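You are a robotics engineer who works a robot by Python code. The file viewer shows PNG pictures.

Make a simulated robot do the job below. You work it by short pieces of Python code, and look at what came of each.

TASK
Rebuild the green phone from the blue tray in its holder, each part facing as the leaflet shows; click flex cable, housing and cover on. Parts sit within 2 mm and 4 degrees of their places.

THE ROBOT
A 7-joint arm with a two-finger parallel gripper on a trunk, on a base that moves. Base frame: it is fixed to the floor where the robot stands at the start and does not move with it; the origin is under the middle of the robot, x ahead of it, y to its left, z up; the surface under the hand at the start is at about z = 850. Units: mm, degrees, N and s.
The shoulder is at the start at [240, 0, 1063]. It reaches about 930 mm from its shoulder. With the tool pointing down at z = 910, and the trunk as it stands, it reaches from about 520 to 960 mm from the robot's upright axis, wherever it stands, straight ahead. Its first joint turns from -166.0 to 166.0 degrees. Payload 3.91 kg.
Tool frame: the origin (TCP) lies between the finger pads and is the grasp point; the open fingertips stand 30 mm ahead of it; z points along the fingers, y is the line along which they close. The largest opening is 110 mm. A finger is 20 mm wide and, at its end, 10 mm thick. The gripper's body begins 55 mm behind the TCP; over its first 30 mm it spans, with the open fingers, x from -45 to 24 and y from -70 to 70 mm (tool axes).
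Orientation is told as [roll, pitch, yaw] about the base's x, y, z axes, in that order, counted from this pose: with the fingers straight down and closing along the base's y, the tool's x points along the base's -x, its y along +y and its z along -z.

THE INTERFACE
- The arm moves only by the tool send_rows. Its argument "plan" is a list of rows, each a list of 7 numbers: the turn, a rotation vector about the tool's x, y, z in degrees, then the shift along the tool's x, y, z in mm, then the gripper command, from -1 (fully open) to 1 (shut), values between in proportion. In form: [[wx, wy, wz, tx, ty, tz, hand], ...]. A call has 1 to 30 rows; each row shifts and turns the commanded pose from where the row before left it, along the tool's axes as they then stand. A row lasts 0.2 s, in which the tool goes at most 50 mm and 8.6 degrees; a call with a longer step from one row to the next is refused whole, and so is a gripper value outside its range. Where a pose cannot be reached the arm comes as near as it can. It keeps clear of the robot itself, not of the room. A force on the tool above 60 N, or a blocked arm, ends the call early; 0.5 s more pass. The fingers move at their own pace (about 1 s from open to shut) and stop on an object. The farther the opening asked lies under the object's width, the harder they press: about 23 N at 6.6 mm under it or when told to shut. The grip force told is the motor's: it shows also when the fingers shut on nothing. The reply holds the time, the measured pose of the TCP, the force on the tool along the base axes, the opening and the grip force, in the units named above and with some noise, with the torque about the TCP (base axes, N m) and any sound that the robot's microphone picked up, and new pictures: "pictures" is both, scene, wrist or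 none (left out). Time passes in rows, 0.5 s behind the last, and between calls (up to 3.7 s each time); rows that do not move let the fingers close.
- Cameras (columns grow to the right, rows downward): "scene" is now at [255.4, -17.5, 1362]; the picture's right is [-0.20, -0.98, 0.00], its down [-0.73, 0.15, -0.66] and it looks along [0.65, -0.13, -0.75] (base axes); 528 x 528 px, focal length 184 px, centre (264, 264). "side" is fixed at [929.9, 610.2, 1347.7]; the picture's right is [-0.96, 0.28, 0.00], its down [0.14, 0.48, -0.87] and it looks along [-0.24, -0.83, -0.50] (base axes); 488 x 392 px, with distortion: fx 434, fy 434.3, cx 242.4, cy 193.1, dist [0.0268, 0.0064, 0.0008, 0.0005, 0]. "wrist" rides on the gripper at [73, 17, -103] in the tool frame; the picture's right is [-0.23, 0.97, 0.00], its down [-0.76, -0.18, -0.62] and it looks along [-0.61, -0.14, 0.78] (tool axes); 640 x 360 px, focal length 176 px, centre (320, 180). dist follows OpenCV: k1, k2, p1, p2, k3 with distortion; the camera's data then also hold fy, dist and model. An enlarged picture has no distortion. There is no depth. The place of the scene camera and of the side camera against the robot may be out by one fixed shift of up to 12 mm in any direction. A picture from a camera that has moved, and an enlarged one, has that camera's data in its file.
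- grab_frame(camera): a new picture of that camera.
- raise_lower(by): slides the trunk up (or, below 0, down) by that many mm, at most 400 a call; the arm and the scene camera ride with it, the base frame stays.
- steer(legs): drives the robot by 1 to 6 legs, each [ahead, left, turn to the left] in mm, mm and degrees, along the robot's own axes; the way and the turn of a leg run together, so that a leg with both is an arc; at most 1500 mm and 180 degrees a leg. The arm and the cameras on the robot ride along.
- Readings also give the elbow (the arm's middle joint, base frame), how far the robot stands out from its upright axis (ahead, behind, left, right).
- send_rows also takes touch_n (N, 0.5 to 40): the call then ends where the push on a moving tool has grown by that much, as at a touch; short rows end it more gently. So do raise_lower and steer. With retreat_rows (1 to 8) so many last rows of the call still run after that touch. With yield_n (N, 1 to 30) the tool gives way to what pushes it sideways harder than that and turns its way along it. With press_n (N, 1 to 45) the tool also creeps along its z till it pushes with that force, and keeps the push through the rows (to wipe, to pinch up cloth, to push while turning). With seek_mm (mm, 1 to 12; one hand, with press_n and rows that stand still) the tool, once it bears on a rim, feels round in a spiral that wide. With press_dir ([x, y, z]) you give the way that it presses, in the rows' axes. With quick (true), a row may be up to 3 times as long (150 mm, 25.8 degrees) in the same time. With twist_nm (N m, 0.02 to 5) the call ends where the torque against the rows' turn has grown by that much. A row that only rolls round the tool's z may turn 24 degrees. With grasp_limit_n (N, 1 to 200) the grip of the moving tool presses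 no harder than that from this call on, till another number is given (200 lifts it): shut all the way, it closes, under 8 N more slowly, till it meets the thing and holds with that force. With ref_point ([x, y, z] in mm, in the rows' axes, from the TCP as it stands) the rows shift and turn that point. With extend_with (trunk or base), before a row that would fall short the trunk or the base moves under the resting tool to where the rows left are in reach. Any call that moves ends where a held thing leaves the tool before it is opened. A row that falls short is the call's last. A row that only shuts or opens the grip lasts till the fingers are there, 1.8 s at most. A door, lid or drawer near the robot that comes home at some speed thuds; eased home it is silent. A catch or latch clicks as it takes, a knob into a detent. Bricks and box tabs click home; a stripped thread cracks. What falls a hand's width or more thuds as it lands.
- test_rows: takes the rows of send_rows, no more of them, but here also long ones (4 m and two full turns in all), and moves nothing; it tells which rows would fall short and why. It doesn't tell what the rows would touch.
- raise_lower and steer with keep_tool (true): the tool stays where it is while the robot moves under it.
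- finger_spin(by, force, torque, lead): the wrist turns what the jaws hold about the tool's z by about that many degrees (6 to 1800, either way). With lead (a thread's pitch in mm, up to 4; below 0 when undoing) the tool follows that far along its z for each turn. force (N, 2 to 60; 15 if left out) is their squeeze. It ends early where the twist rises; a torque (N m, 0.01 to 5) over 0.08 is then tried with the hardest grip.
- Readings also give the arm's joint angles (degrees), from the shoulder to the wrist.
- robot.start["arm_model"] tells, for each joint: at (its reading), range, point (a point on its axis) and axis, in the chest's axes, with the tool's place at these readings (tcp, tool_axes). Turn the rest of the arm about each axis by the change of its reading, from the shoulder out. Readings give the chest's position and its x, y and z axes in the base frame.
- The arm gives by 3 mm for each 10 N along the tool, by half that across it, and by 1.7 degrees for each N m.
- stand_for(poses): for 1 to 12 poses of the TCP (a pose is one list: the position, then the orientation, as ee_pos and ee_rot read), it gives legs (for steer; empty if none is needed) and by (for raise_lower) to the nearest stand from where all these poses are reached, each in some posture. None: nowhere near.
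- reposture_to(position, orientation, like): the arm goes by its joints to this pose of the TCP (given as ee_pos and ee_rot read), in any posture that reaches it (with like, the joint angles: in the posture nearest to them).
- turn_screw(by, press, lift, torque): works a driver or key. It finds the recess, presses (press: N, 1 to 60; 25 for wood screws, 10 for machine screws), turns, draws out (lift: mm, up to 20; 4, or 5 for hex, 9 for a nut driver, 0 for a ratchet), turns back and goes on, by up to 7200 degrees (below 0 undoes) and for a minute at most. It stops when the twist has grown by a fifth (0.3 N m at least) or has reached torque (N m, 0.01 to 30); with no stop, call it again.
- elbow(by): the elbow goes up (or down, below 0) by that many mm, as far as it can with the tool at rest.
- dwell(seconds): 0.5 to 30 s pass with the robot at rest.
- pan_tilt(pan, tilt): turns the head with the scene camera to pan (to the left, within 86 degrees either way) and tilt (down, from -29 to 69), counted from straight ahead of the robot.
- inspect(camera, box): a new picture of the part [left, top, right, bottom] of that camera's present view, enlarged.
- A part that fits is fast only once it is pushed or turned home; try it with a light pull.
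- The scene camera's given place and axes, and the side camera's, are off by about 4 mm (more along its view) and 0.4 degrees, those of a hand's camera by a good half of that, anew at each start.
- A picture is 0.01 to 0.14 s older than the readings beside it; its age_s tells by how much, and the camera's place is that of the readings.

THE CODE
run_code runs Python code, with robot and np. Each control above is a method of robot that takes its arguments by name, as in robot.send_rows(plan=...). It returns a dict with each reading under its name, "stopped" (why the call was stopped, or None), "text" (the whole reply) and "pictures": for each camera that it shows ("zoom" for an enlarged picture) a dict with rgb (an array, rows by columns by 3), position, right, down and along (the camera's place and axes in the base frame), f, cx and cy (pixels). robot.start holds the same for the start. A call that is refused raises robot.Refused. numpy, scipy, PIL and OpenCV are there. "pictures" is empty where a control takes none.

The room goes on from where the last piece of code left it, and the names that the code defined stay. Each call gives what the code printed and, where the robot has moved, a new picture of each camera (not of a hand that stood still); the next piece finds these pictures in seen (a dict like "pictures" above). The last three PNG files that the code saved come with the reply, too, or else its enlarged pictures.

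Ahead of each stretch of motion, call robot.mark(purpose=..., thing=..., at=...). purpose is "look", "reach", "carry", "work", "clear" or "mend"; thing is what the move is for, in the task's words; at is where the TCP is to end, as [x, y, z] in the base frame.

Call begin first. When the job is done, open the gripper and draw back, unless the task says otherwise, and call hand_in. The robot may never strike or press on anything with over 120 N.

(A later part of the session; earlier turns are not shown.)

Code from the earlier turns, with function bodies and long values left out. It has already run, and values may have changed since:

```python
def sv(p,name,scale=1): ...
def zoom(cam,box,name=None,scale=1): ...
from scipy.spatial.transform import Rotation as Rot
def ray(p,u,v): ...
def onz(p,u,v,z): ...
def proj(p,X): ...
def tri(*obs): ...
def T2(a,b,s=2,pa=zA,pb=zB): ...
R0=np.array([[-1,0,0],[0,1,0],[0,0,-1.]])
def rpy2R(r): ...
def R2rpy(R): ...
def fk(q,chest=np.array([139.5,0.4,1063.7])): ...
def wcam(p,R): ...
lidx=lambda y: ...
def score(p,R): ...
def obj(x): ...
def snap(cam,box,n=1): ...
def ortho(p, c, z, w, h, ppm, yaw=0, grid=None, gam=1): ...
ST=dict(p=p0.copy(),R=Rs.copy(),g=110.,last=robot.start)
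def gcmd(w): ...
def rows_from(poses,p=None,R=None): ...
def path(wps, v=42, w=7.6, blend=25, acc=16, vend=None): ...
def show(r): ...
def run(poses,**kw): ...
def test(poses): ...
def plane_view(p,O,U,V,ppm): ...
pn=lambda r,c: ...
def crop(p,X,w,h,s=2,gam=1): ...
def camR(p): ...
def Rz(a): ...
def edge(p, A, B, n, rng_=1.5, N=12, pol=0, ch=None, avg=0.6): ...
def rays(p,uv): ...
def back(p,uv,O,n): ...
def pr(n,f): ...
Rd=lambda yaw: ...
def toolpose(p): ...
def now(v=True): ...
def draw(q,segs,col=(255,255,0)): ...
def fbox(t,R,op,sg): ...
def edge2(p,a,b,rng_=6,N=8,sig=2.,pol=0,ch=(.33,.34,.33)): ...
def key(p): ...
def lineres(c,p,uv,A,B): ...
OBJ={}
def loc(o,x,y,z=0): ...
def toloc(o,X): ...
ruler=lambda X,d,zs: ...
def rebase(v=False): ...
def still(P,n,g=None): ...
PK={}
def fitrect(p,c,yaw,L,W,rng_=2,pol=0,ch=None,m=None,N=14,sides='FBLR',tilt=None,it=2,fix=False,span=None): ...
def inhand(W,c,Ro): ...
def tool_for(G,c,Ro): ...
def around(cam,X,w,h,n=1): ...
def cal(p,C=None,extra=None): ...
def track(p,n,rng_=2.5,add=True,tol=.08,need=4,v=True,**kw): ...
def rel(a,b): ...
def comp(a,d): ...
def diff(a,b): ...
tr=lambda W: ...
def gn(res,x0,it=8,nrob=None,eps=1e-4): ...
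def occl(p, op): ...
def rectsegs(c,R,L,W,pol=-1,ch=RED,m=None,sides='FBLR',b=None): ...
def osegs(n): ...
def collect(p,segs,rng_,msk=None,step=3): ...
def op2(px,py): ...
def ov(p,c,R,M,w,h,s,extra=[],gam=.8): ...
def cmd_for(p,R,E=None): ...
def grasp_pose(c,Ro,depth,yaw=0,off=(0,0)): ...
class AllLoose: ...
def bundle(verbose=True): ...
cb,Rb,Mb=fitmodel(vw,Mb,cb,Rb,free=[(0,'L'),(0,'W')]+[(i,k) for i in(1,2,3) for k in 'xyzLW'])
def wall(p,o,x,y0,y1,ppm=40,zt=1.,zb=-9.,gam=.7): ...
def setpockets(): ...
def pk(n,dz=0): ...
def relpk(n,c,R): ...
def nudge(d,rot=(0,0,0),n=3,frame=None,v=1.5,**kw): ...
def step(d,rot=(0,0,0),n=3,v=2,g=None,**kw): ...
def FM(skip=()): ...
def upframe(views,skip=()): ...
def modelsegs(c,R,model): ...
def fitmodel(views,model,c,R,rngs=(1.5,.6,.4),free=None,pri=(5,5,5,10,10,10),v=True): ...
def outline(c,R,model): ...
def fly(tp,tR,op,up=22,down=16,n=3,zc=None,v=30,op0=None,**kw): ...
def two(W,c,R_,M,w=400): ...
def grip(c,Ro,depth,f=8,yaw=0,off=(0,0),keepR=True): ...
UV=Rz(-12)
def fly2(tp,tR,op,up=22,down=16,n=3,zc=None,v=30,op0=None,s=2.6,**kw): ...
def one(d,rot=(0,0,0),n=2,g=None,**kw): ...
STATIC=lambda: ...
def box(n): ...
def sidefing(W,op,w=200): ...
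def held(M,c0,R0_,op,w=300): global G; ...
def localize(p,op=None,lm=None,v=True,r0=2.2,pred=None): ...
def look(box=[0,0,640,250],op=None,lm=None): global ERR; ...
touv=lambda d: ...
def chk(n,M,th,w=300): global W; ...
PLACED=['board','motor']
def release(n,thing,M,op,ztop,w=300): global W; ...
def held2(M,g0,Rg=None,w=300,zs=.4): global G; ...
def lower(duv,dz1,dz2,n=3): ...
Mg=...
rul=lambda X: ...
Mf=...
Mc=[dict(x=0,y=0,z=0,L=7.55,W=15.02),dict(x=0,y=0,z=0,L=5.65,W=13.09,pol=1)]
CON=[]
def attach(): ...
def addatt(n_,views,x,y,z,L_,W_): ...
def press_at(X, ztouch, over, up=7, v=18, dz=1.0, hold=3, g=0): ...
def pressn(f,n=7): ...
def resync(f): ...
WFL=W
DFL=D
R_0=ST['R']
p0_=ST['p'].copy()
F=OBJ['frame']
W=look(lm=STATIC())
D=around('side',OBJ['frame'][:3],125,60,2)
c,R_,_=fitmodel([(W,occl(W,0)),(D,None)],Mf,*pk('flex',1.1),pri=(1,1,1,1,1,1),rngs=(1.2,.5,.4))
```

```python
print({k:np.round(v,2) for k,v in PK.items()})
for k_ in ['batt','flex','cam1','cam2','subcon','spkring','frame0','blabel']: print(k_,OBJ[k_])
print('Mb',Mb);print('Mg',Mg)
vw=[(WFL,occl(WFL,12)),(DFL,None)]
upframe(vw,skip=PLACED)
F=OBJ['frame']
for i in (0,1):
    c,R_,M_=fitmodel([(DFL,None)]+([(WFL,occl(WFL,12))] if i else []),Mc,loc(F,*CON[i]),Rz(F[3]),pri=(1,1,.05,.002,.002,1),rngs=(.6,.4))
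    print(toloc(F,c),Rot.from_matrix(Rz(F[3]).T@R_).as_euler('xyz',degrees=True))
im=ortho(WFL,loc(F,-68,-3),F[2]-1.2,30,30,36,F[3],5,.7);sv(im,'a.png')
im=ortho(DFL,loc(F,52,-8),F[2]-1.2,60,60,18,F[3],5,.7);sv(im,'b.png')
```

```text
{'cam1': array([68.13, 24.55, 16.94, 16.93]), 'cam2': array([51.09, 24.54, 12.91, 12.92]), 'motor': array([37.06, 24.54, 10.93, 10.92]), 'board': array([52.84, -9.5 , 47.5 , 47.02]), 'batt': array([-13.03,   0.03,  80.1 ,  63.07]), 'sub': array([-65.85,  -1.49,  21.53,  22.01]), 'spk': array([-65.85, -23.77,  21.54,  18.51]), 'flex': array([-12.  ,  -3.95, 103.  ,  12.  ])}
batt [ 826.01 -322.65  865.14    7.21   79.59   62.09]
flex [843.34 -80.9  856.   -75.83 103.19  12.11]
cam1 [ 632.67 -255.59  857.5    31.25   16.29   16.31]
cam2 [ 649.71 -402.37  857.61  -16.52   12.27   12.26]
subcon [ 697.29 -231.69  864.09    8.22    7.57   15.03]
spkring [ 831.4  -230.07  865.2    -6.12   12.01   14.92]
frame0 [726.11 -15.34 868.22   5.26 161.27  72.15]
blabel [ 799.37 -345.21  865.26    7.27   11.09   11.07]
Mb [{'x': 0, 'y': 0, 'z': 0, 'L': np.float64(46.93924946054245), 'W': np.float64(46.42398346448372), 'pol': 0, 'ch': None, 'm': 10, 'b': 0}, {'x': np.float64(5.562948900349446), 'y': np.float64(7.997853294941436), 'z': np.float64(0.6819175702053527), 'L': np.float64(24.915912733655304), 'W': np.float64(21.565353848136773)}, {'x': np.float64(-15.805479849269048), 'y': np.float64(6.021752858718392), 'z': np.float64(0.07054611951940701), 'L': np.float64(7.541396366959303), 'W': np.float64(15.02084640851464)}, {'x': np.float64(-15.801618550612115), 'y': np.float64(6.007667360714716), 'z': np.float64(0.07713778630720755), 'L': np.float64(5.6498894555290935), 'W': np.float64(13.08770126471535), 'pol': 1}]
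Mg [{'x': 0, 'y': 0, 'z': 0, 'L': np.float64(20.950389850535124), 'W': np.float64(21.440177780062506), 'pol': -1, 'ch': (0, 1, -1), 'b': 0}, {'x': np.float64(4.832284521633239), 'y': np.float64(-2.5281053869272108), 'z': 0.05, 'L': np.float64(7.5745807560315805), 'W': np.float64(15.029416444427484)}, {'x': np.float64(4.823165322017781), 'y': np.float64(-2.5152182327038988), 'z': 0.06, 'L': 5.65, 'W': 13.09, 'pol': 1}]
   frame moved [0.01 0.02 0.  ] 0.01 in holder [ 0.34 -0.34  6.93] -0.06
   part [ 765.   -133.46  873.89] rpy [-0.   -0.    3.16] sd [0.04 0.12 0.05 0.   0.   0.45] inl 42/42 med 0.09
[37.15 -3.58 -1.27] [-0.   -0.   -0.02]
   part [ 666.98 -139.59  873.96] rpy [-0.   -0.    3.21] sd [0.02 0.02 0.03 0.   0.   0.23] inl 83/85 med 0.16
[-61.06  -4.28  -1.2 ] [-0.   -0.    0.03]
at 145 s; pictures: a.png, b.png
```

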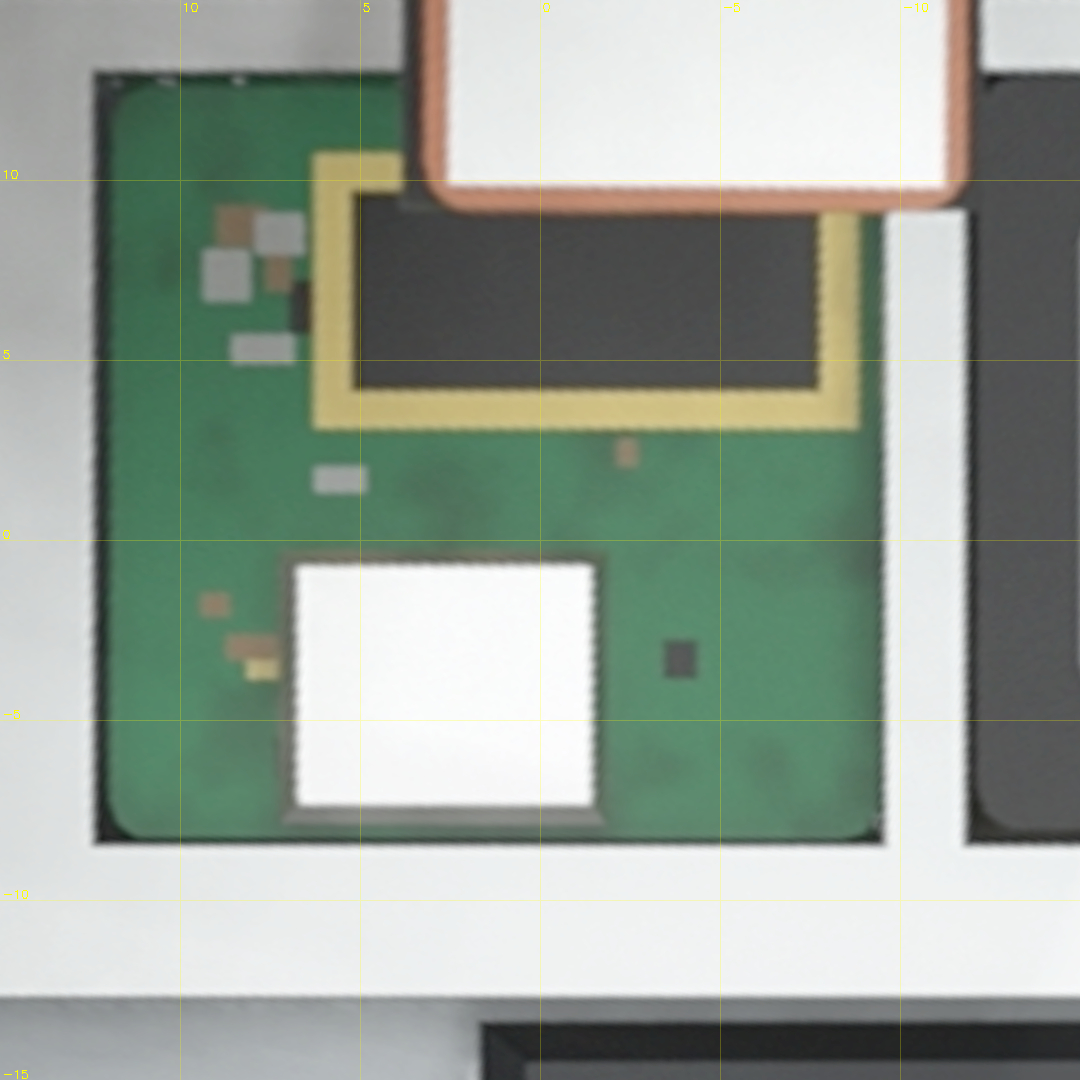

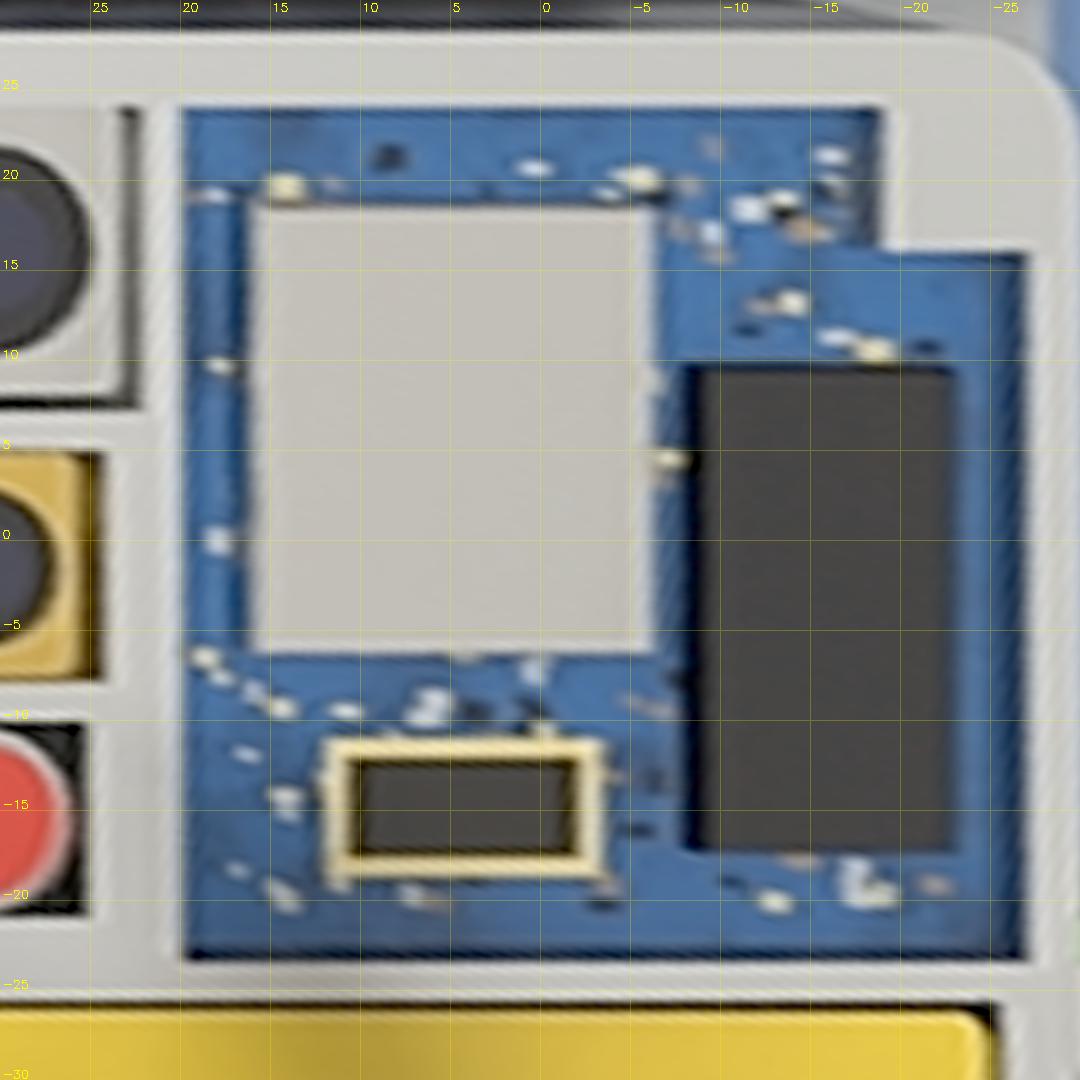

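```python
robot.mark(purpose='mend',thing='flex cable',at=[716.6,-136.3,905.8])
cf,Rf=np.array([716.25,-137.18,876.86]),Rz(3.05)
p0_=ST['p'].copy()
run([(p0_+[0,0,-1],R_0,19),(p0_+[0,0,-1],R_0,19),(p0_+[0,0,-2],R_0,19),(p0_+[0,0,-3],R_0,19),(p0_+[0,0,-4],R_0,19),(p0_+[0,0,-6],R_0,19),(p0_+[0,0,-6],R_0,19),(p0_+[0,0,-6],R_0,19)])
W=look(lm=STATIC())
D=around('side',OBJ['frame'][:3],125,60,2)
cf,Rf,_=fitmodel([(W,occl(W,19)),(D,None)],Mf,cf,Rf,pri=(1,1,1,1,1,1),rngs=(1.2,.5,.4));relpk('flex',cf,Rf)
print(inhand(W,cf,Rf)[0]);two(W,cf,Rf,Mf,300)
```

```text
t 147.1 pos [717.5, -135.4, 906.6] rot [-0.2, -0.2, 3.1] F [0.3, -0.1, -0.4] M [0.0, -0.04, -0.01] open 19.1 gf 0.0 q [-36.6, 96.0, 87.7, 104.5, 83.8, 90.5, 108.9]  
    mean force: [0.02, 0.49, -0.25]
    joints allow a turn about the tool's z of: [60.0, -290.0]
   cmd [ 715.96 -137.42  906.72] [0.   0.   3.28] err [ 1.54  2.02 -0.12] [-0.19 -0.21 -0.18]
   true [ 716.71 -136.68  905.66] [-0.23 -0.27  3.01] sd [0.04 0.02 0.04] minus cmd [ 0.75  0.74 -1.05 -0.21 -0.28 -0.26] inl 83/83 med 0.18 3 marks
   moved uv [ 0.11 -0.36 -6.03] [0.01 0.03 0.01]
   part [ 716.28 -137.18  877.  ] rpy [-0.07 -0.01  3.06] sd [0.02 0.01 0.03 0.29 0.03 0.02] inl 158/158 med 0.27
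   vs pocket [ 0.3  -0.65  1.85] [-0.07 -0.01 -0.12]
[ 0.59 -0.37 28.66]
at 147 s; pictures: scene, wrist, side, a.png
```

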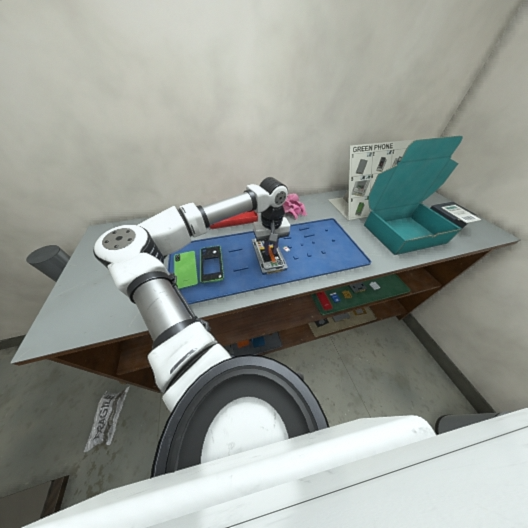

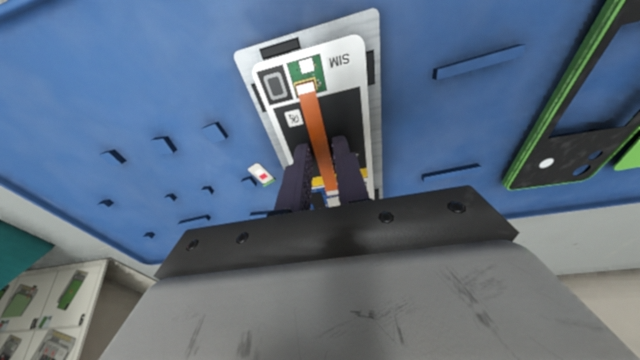

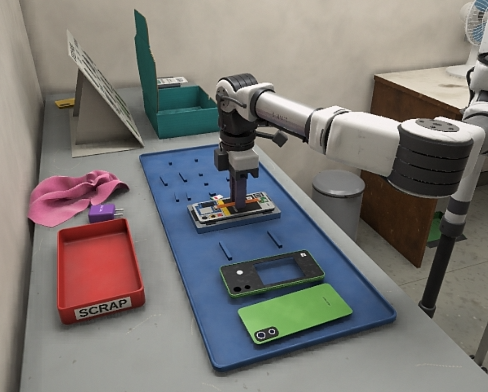

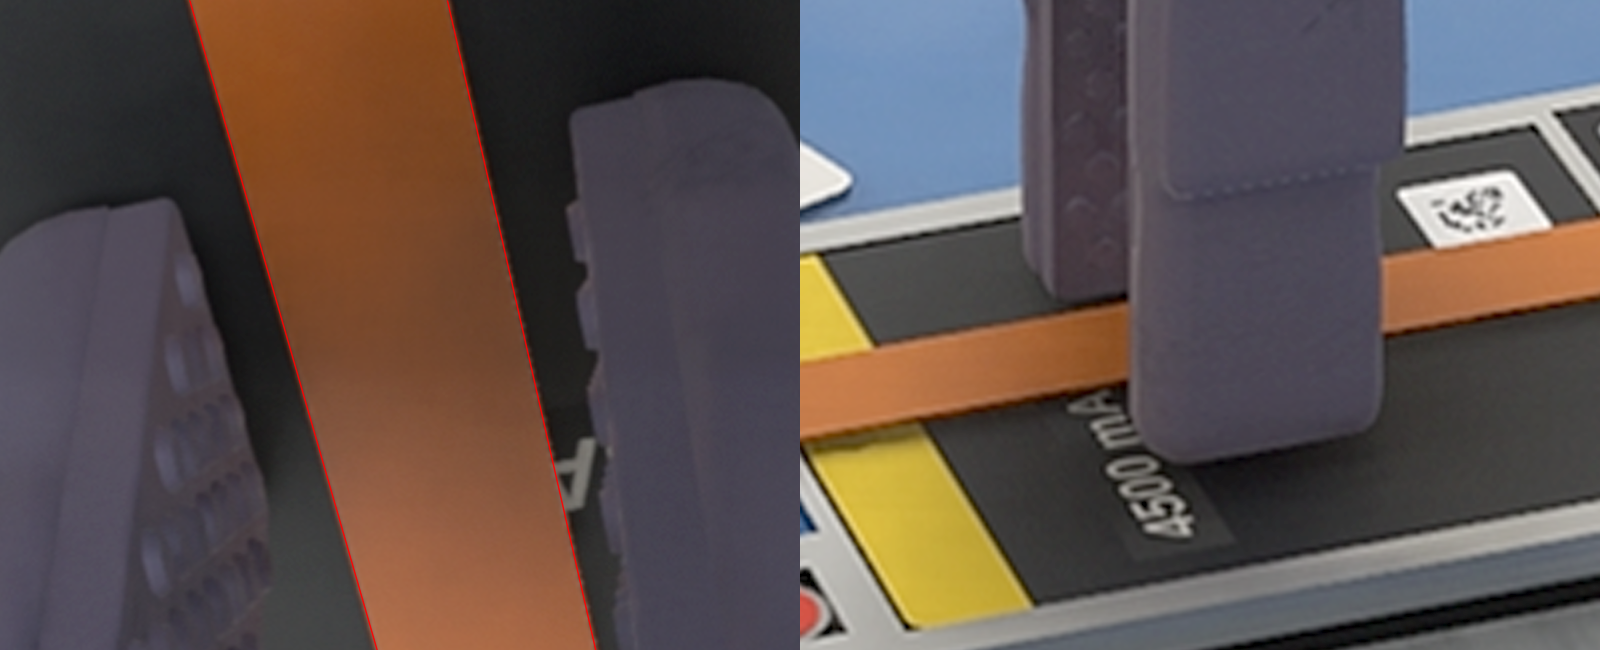

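```python
p0_=ST['p'].copy();top=p0_+[-2.5,-2,16]
yw=[0,0,5,13,31,53,75,97,119,141,161,174,180]
ps=[p0_+[0,0,3],p0_+[0,0,9],p0_+[-1.5,-1,14]]+[top]*10
P_=still([(p_,Rz(y_)@R_0,0) for p_,y_ in zip(ps,yw)],3)
print(test(P_))
```

```text
16 rows: every row is in reach
None
at 147 s; pictures: scene, wrist, side
```

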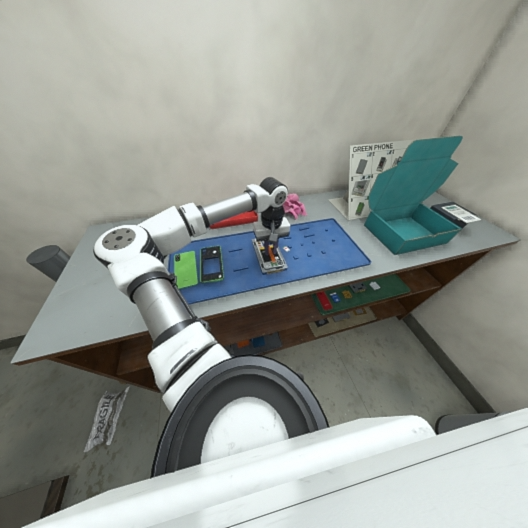

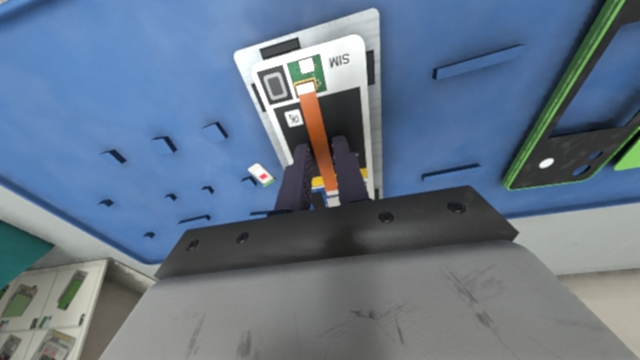

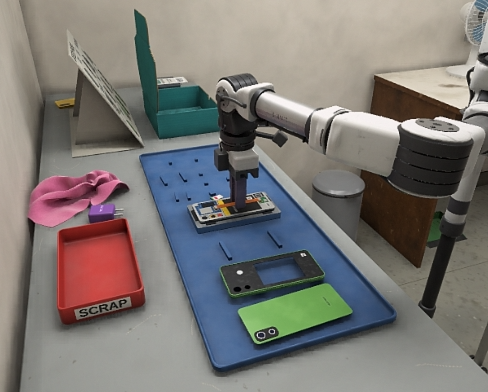

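```python
robot.mark(purpose='mend',thing='flex cable',at=top.tolist())
r=run(still([],1,0),grasp_limit_n=6)
assert 9<r['opening']<13
run(P_)
W=look(lm=STATIC()+['frame'])
c,R_=W['t']+W['R']@[.59,0.05,28.66],W['R']@R0@Rz(180)
D=around('side',OBJ['frame'][:3]+[0,0,8],125,70,2)
c,R_,_=fitmodel([(W,occl(W,12)),(D,None)],Mf,c,R_,pri=(1,1,1,1,1,1),rngs=(1.2,.5,.4));G=inhand(W,c,R_);print(G[0]);relpk('flex',c,R_)
sv(ov(D,c,R_,Mf,400,200,4),'b.png');sv(ov(W,c+[30,0,0]-[30,0,0],R_,Mf,1200,1400,.8),'a.png')
```

```text
t 148.3 pos [717.5, -135.3, 906.7] rot [-0.2, -0.2, 3.1] F [-0.2, 0.1, -0.4] M [0.0, -0.03, 0.0] open 11.6 gf 4.2 q [-36.6, 96.0, 87.7, 104.5, 83.8, 90.5, 108.9]  
    mean force: [0.22, -0.09, 0.22]
    joints allow a turn about the tool's z of: [60.0, -290.0]
   cmd [ 715.96 -137.42  906.72] [0.   0.   3.28] err [ 1.54  2.12 -0.02] [-0.19 -0.21 -0.18]
t 151.6 pos [713.2, -137.4, 921.2] rot [0.0, 0.2, -176.9] F [0.2, -0.4, 0.2] M [-0.02, 0.0, -0.03] open 11.6 gf 3.8 q [-36.2, 108.1, 94.8, 104.4, 73.7, 81.2, -69.2]  
    mean force: [-0.02, 0.1, -0.14]
    joints allow a turn about the tool's z of: [240.0, -110.0]
   cmd [ 713.46 -139.42  922.72] [   0.      0.   -176.72] err [-0.26  2.02 -1.52] [ 0.01 -0.2  -0.18]
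   true [ 713.79 -138.62  922.13] [  -0.11    0.13 -176.86] sd [0.04 0.02 0.04] minus cmd [ 0.33  0.79 -0.59  0.11 -0.13 -0.14] inl 174/176 med 0.30 5 marks
   moved uv [-2.45 -2.51 16.46] [   0.66   -0.02 -179.87]
   part [ 714.49 -138.59  893.4 ] rpy [-0.36 -0.43  3.12] sd [0.02 0.01 0.03 0.32 0.04 0.02] inl 120/121 med 0.27
[ 0.63  0.05 28.73]
   vs pocket [-1.57 -1.96 18.25] [-0.36 -0.43 -0.05]
at 152 s; pictures: scene, wrist, side, b.png, a.png
```

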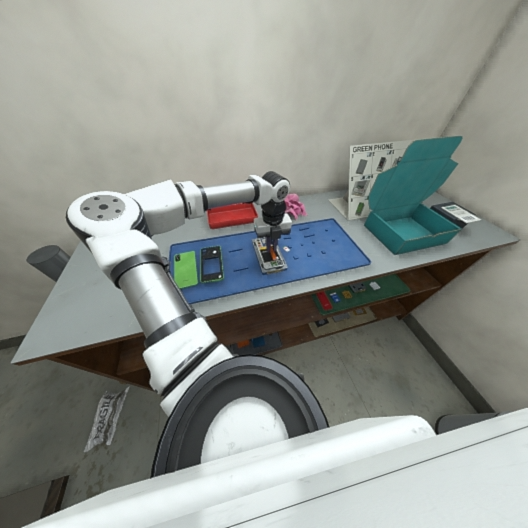

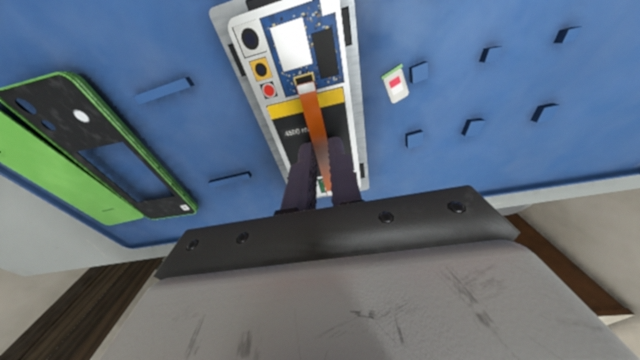

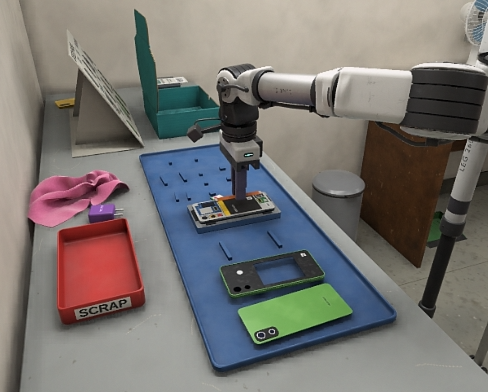

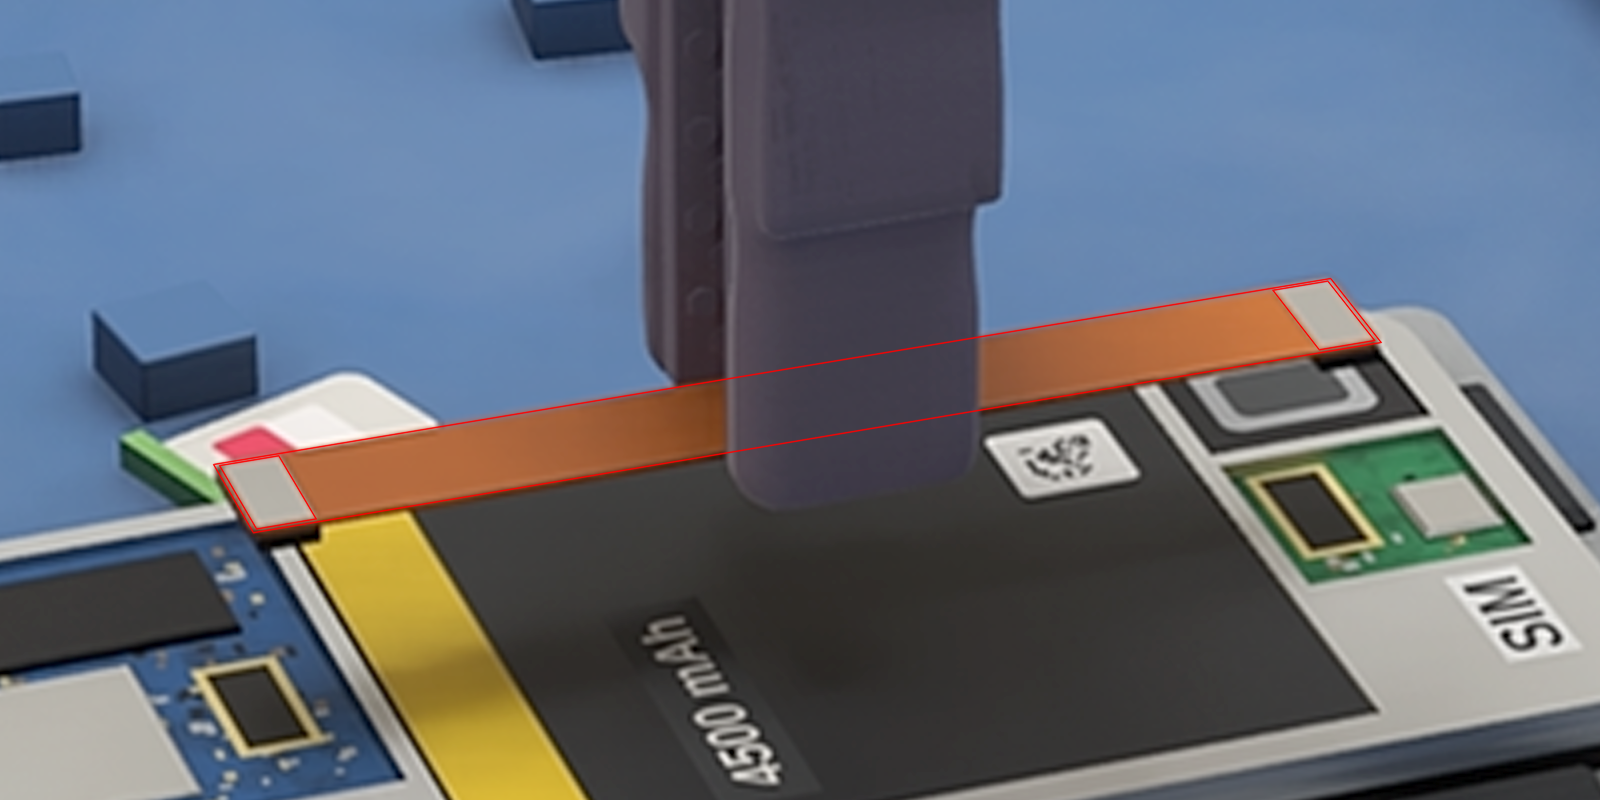

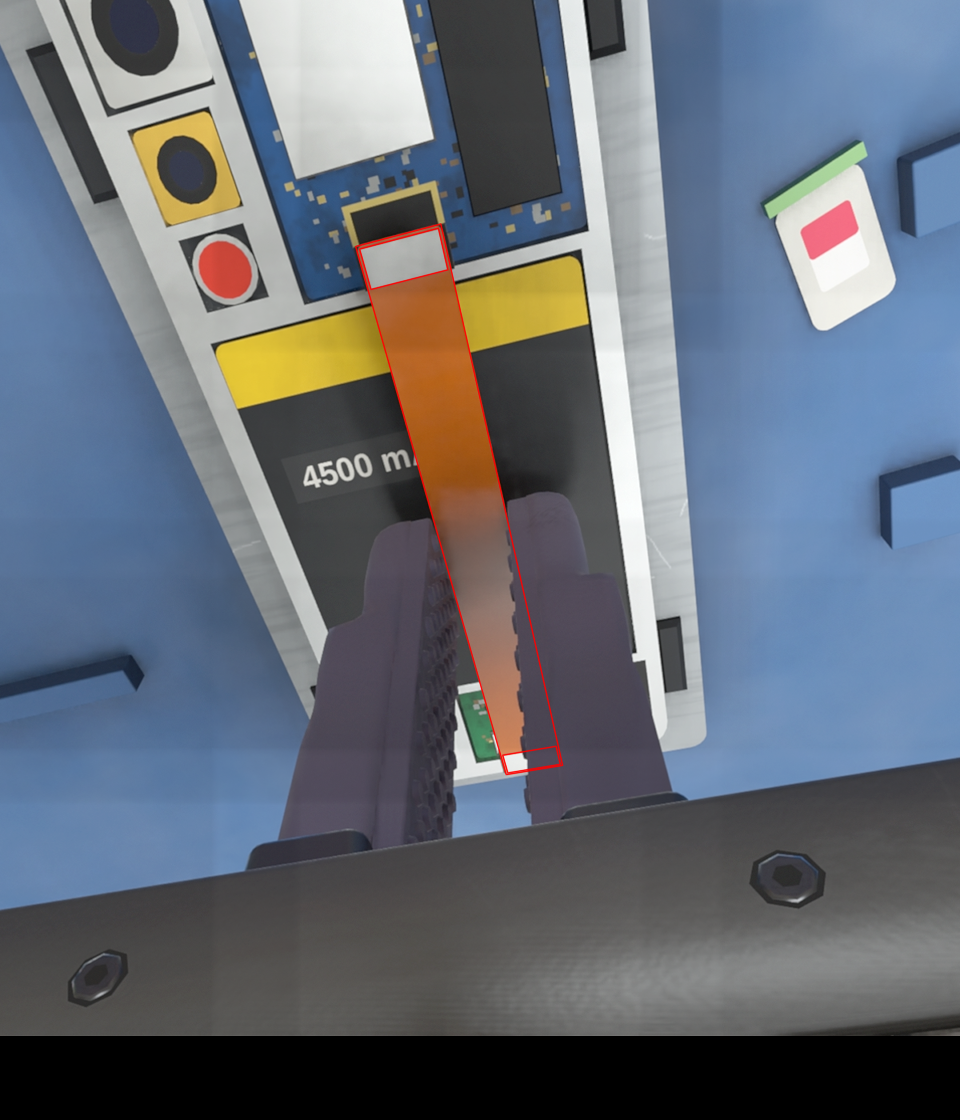

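```python
W183=W;F=OBJ['frame']
c_,R2,_=fitmodel([(W,occl(W,12))],[dict(m,sides=None) if 0 else m for m in Mc],loc(F,*CON[0]),Rz(F[3]),pri=(1,1,.05,.002,.002,1),rngs=(.6,.4));print(toloc(F,c_))
robot.mark(purpose='mend',thing='flex cable',at=[715.3,-136.5,905.7])
d=pk('flex')[0]-c;d[2]=0;print(d,d@UV)
p0_=ST['p'].copy();R_0=ST['R']
run(still([(p0_+d*.6+[0,0,-4],R_0,0),(p0_+d+[0,0,-10],R_0,0),(p0_+d+[0,0,-13.5],R_0,0)],3))
W=look(lm=STATIC()+['frame'])
c,R_=W['t']+W['R']@G[0],W['R']@G[1];relpk('flex',c,R_)
D=around('side',OBJ['frame'][:3],125,60,2)
c,R_,_=fitmodel([(W,occl(W,12)),(D,None)],Mf,c,R_,pri=(1,1,1,1,1,1),rngs=(.8,.5,.4));relpk('flex',c,R_);print((pk('flex')[0]-c)@UV)
sv(crop(W,pk('flex')[0]+Rz(F[3])@[49,0,0],300,240,4,.7)['rgb'],'b.png')
```

```text
part [ 764.96 -133.66  873.89] rpy [ 0.  -0.   3.7] sd [0.02 0.02 0.05 0.   0.   0.26] inl 35/42 med 0.15
[37.09 -3.78 -1.27]
[1.46 2.04 0.  ] [1.  2.3 0. ]
t 152.9 pos [715.6, -135.4, 908.3] rot [0.0, 0.2, -177.0] F [0.2, 0.2, 0.2] M [0.01, 0.04, -0.01] open 11.6 gf 4.4 q [-36.2, 107.1, 96.1, 104.5, 74.9, 80.1, -69.1]  
    mean force: [0.26, -0.13, -0.08]
    joints allow a turn about the tool's z of: [240.0, -110.0]
   cmd [ 714.92 -137.38  909.22] [   0.      0.   -176.72] err [ 0.68  1.98 -0.92] [ 0.01 -0.2  -0.28]
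   true [ 715.69 -136.1   908.32] [  -0.1     0.13 -176.98] sd [0.04 0.02 0.04] minus cmd [ 0.77  1.28 -0.89  0.11 -0.13 -0.26] inl 163/166 med 0.33 5 marks
   moved uv [  1.33   2.86 -13.8 ] [-0.   -0.   -0.12]
   vs pocket [0.47 0.46 4.44] [-0.36 -0.43 -0.17]
   part [ 716.37 -136.06  879.61] rpy [-0.23 -0.38  3.  ] sd [0.02 0.01 0.03 0.31 0.04 0.02] inl 131/131 med 0.23
   vs pocket [0.45 0.46 4.46] [-0.23 -0.38 -0.17]
[-0.32 -0.56 -4.46]
at 153 s; pictures: scene, wrist, side, b.png
```

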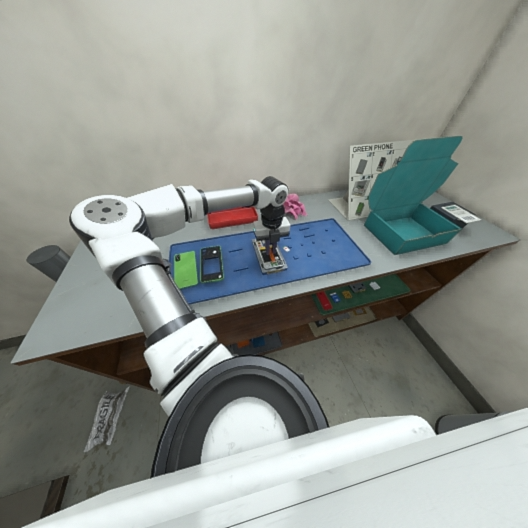

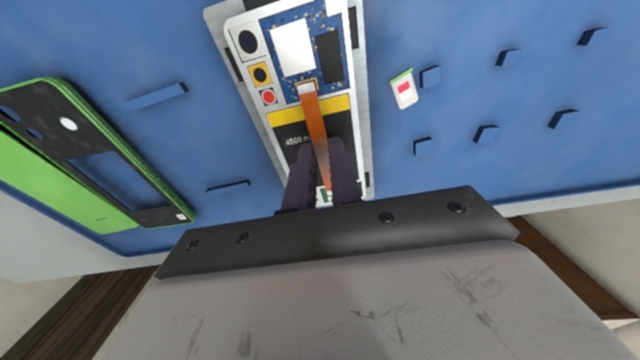

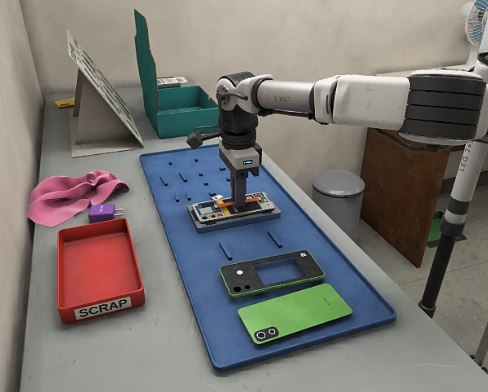

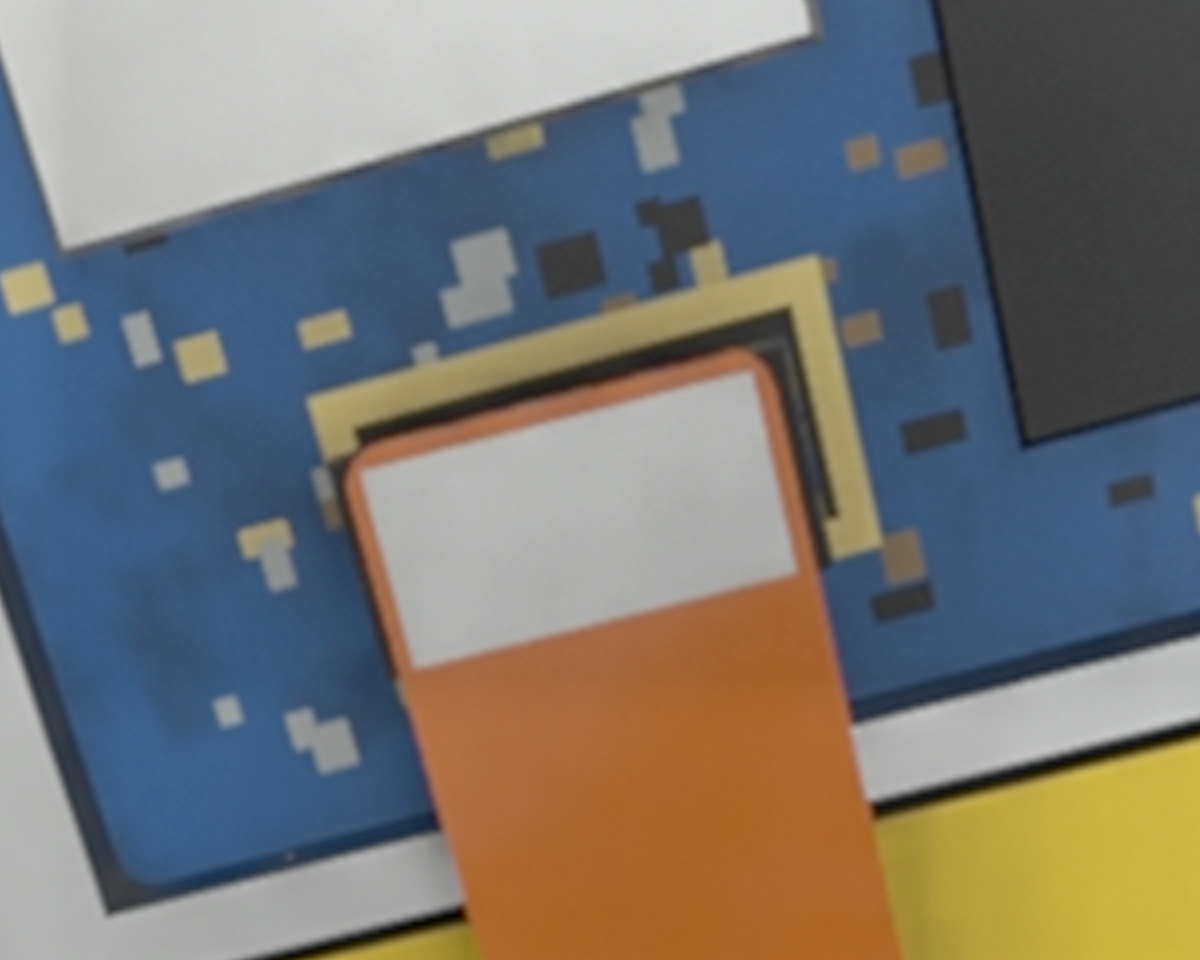

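```python
def flexnow(op=12,pred=None,pri=(1,1,1,1,1,1)):
    global W,D
    W=look(lm=STATIC()+['frame'])
    c,R_=(W['t']+W['R']@G[0],W['R']@G[1]) if pred is None else pred
    D=around('side',OBJ['frame'][:3],125,60,2)
    c,R_,_=fitmodel([(W,occl(W,op)),(D,None)],Mf,c,R_,pri=pri,rngs=(1.2,.5,.4));relpk('flex',c,R_);e=(pk('flex')[0]-c)@UV;print('   to go uv',e);return c,R_,e
one(UV@[-1.5,-1.7,-1],(0,0,.5),n=2)
c,R_,e=flexnow()
```

```text
t 153.6 pos [712.4, -136.7, 907.0] rot [-0.1, 0.2, -176.5] F [-0.5, 0.3, 1.0] M [0.01, 0.03, 0.0] open 11.6 gf 4.1 q [-36.2, 107.2, 96.2, 104.9, 75.0, 80.0, -70.0]  
    mean force: [-0.08, 0.24, -0.57]
    joints allow a turn about the tool's z of: [240.0, -110.0]
   cmd [ 713.1  -138.73  908.22] [   0.      0.   -176.22] err [-0.7   2.03 -1.22] [ 0.11 -0.19 -0.28]
   true [ 713.17 -137.75  907.32] [  -0.12    0.15 -176.51] sd [0.04 0.02 0.04] minus cmd [ 0.07  0.98 -0.9   0.13 -0.14 -0.29] inl 155/158 med 0.29 5 marks
   moved uv [-2.12 -2.14 -1.  ] [ 0.02 -0.01  0.47]
   part [ 713.86 -137.7   878.6 ] rpy [-0.11 -0.4   3.47] sd [0.02 0.01 0.03 0.31 0.05 0.02] inl 129/129 med 0.23
   vs pocket [-2.14 -1.04  3.45] [-0.11 -0.4   0.3 ]
   to go uv [ 1.8   1.56 -3.45]
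at 154 s; pictures: scene, wrist, side, 3157_zoom.png, 3158_zoom.png, 3159_zoom.png
```

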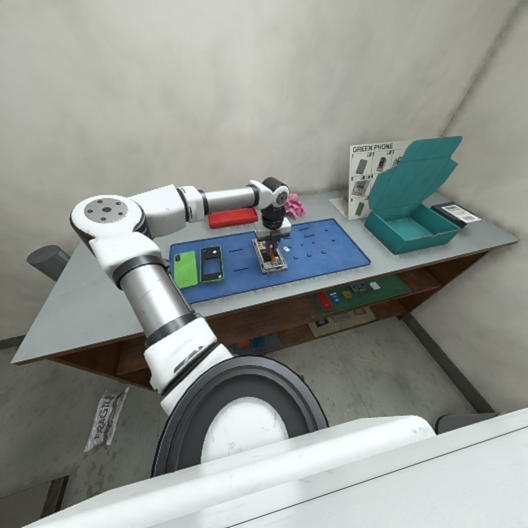

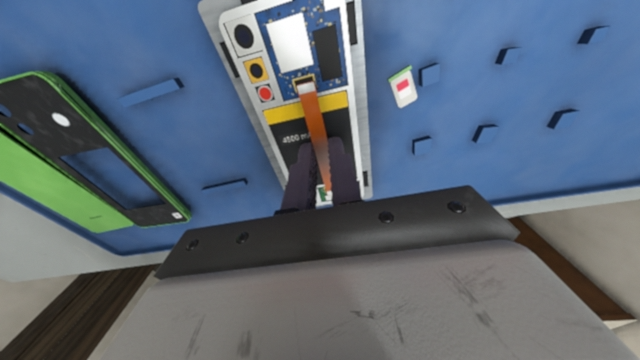

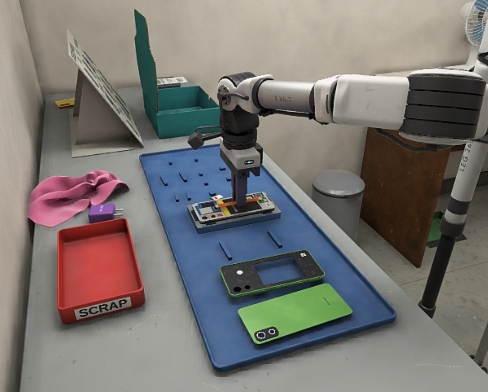

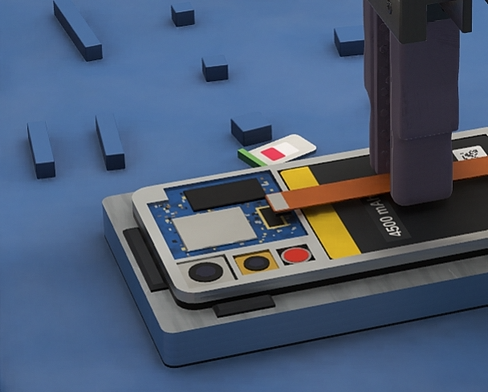

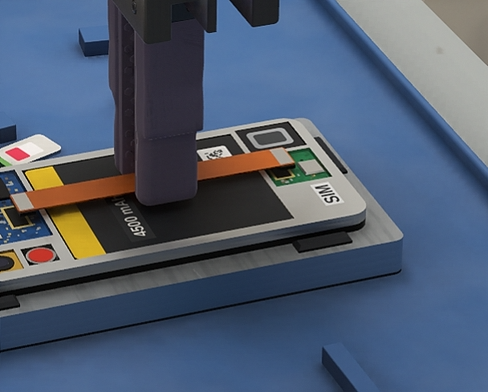

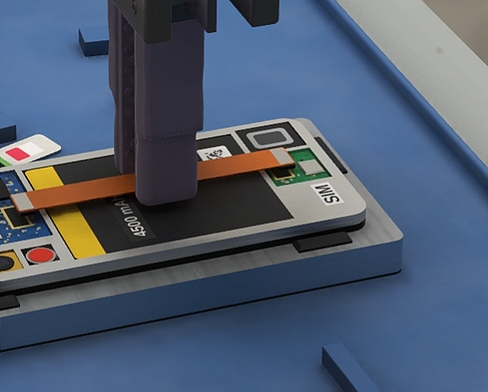

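```python
p0_=ST['p'].copy();R_0=ST['R'];d=UV@[1.25,1.1,0]
run(still([(p0_+d,R_0,0),(p0_+d+[0,0,-1.7],R_0,0)],2))
c,R_,e=flexnow()
sv(crop(W,pk('flex')[0]+Rz(F[3])@[49,0,0],300,240,3,.7)['rgb'],'b.png')
```

```text
t 154.5 pos [714.6, -135.4, 906.1] rot [-0.1, 0.2, -176.5] F [0.8, 0.0, -0.3] M [0.03, 0.02, 0.04] open 11.6 gf 3.8 q [-36.2, 107.0, 96.3, 104.7, 75.1, 79.9, -69.8]  
    mean force: [-0.17, 0.45, 0.23]
    joints allow a turn about the tool's z of: [240.0, -110.0]
   cmd [ 714.55 -137.91  906.52] [   0.      0.   -176.22] err [ 0.05  2.51 -0.42] [ 0.11 -0.19 -0.28]
   true [ 714.89 -136.88  905.85] [  -0.11    0.13 -176.49] sd [0.04 0.02 0.04] minus cmd [ 0.34  1.03 -0.67  0.12 -0.12 -0.27] inl 157/160 med 0.30 5 marks
   moved uv [ 1.5   1.21 -1.47] [-0.01  0.02  0.02]
   part [ 716.48 -136.78  877.06] rpy [-0.24  0.16  3.5 ] sd [0.02 0.01 0.05 0.42 0.05 0.02] inl 124/124 med 0.33
   vs pocket [ 0.52 -0.26  1.9 ] [-0.24  0.16  0.33]
   to go uv [-0.57  0.12 -1.9 ]
at 155 s; pictures: scene, wrist, side, b.png
```

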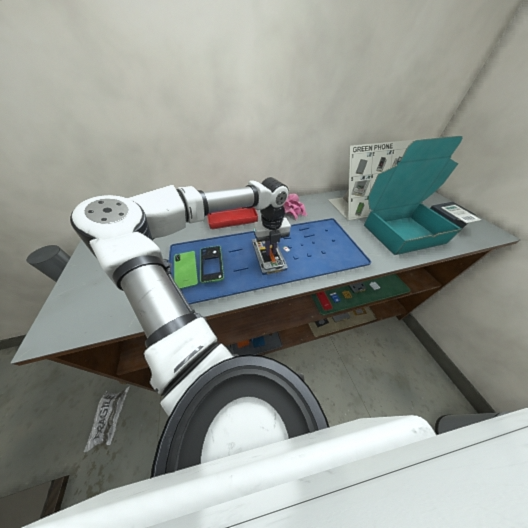

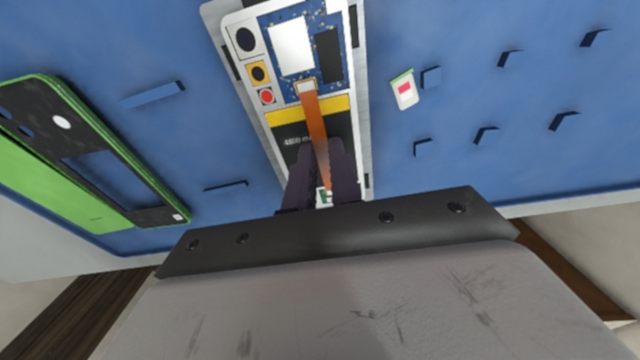

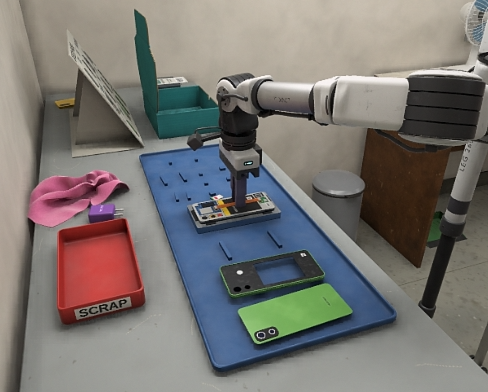

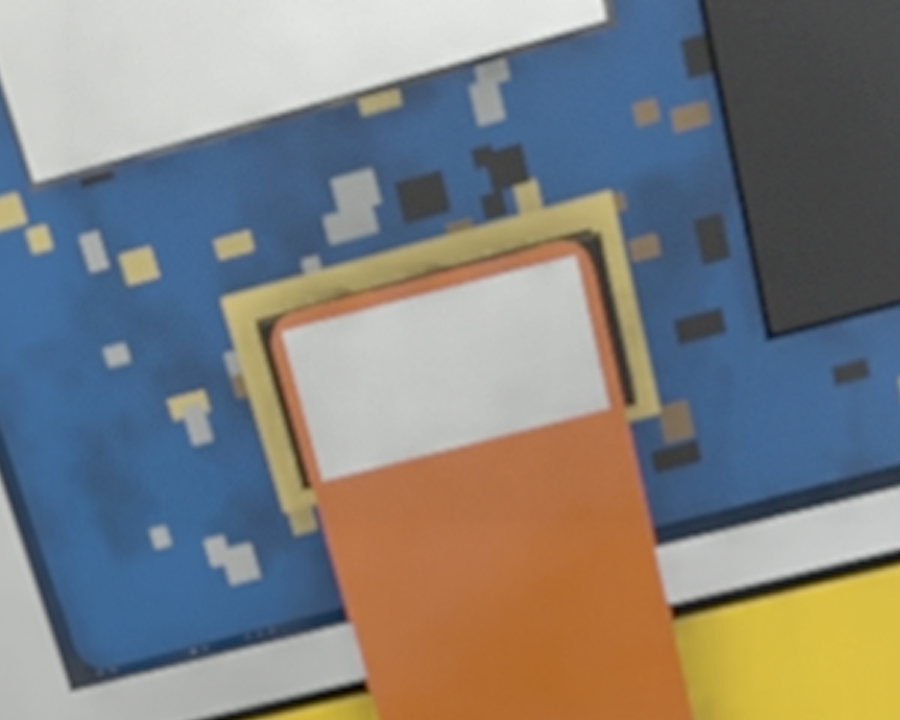

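```python
robot.mark(purpose='work',thing='flex cable',at=[715,-136.8,905.5])
p0_=ST['p'].copy();R_0=ST['R']
run([(p0_,R_0,17),(p0_+[0,0,3],R_0,17),(p0_+[0,0,5],R_0,17),(p0_+[0,0,5],R_0,0)])
c,R_,e=flexnow(0,(c,R_))
sv(ov(D,*pk('flex',.6),Mf,400,140,4),'b.png')
```

```text
t 157.1 pos [714.3, -135.8, 910.5] rot [-0.1, 0.2, -176.5] F [0.0, 0.2, -0.7] M [-0.01, 0.0, -0.05] open 0.0 gf 7.3 q [-36.2, 107.4, 95.9, 104.6, 74.7, 80.2, -69.7]  
    joints allow a turn about the tool's z of: [240.0, -110.0]
   cmd [ 714.55 -137.91  911.52] [   0.      0.   -176.22] err [-0.25  2.11 -1.02] [ 0.11 -0.19 -0.28]
   true [ 715.   -136.87  910.7 ] [  -0.09    0.19 -176.47] sd [0.04 0.02 0.04] minus cmd [ 0.45  1.04 -0.82  0.1  -0.18 -0.25] inl 160/163 med 0.29 5 marks
   moved uv [0.1  0.03 4.85] [-0.01 -0.06  0.02]
   part [ 716.47 -136.66  877.  ] rpy [-0.13  0.02  3.51] sd [0.02 0.04 0.05 0.41 0.06 0.05] inl 113/113 med 0.37
   vs pocket [ 0.51 -0.15  1.84] [-0.13  0.02  0.33]
   to go uv [-0.53  0.01 -1.84]
at 157 s; pictures: scene, wrist, side, b.png
```

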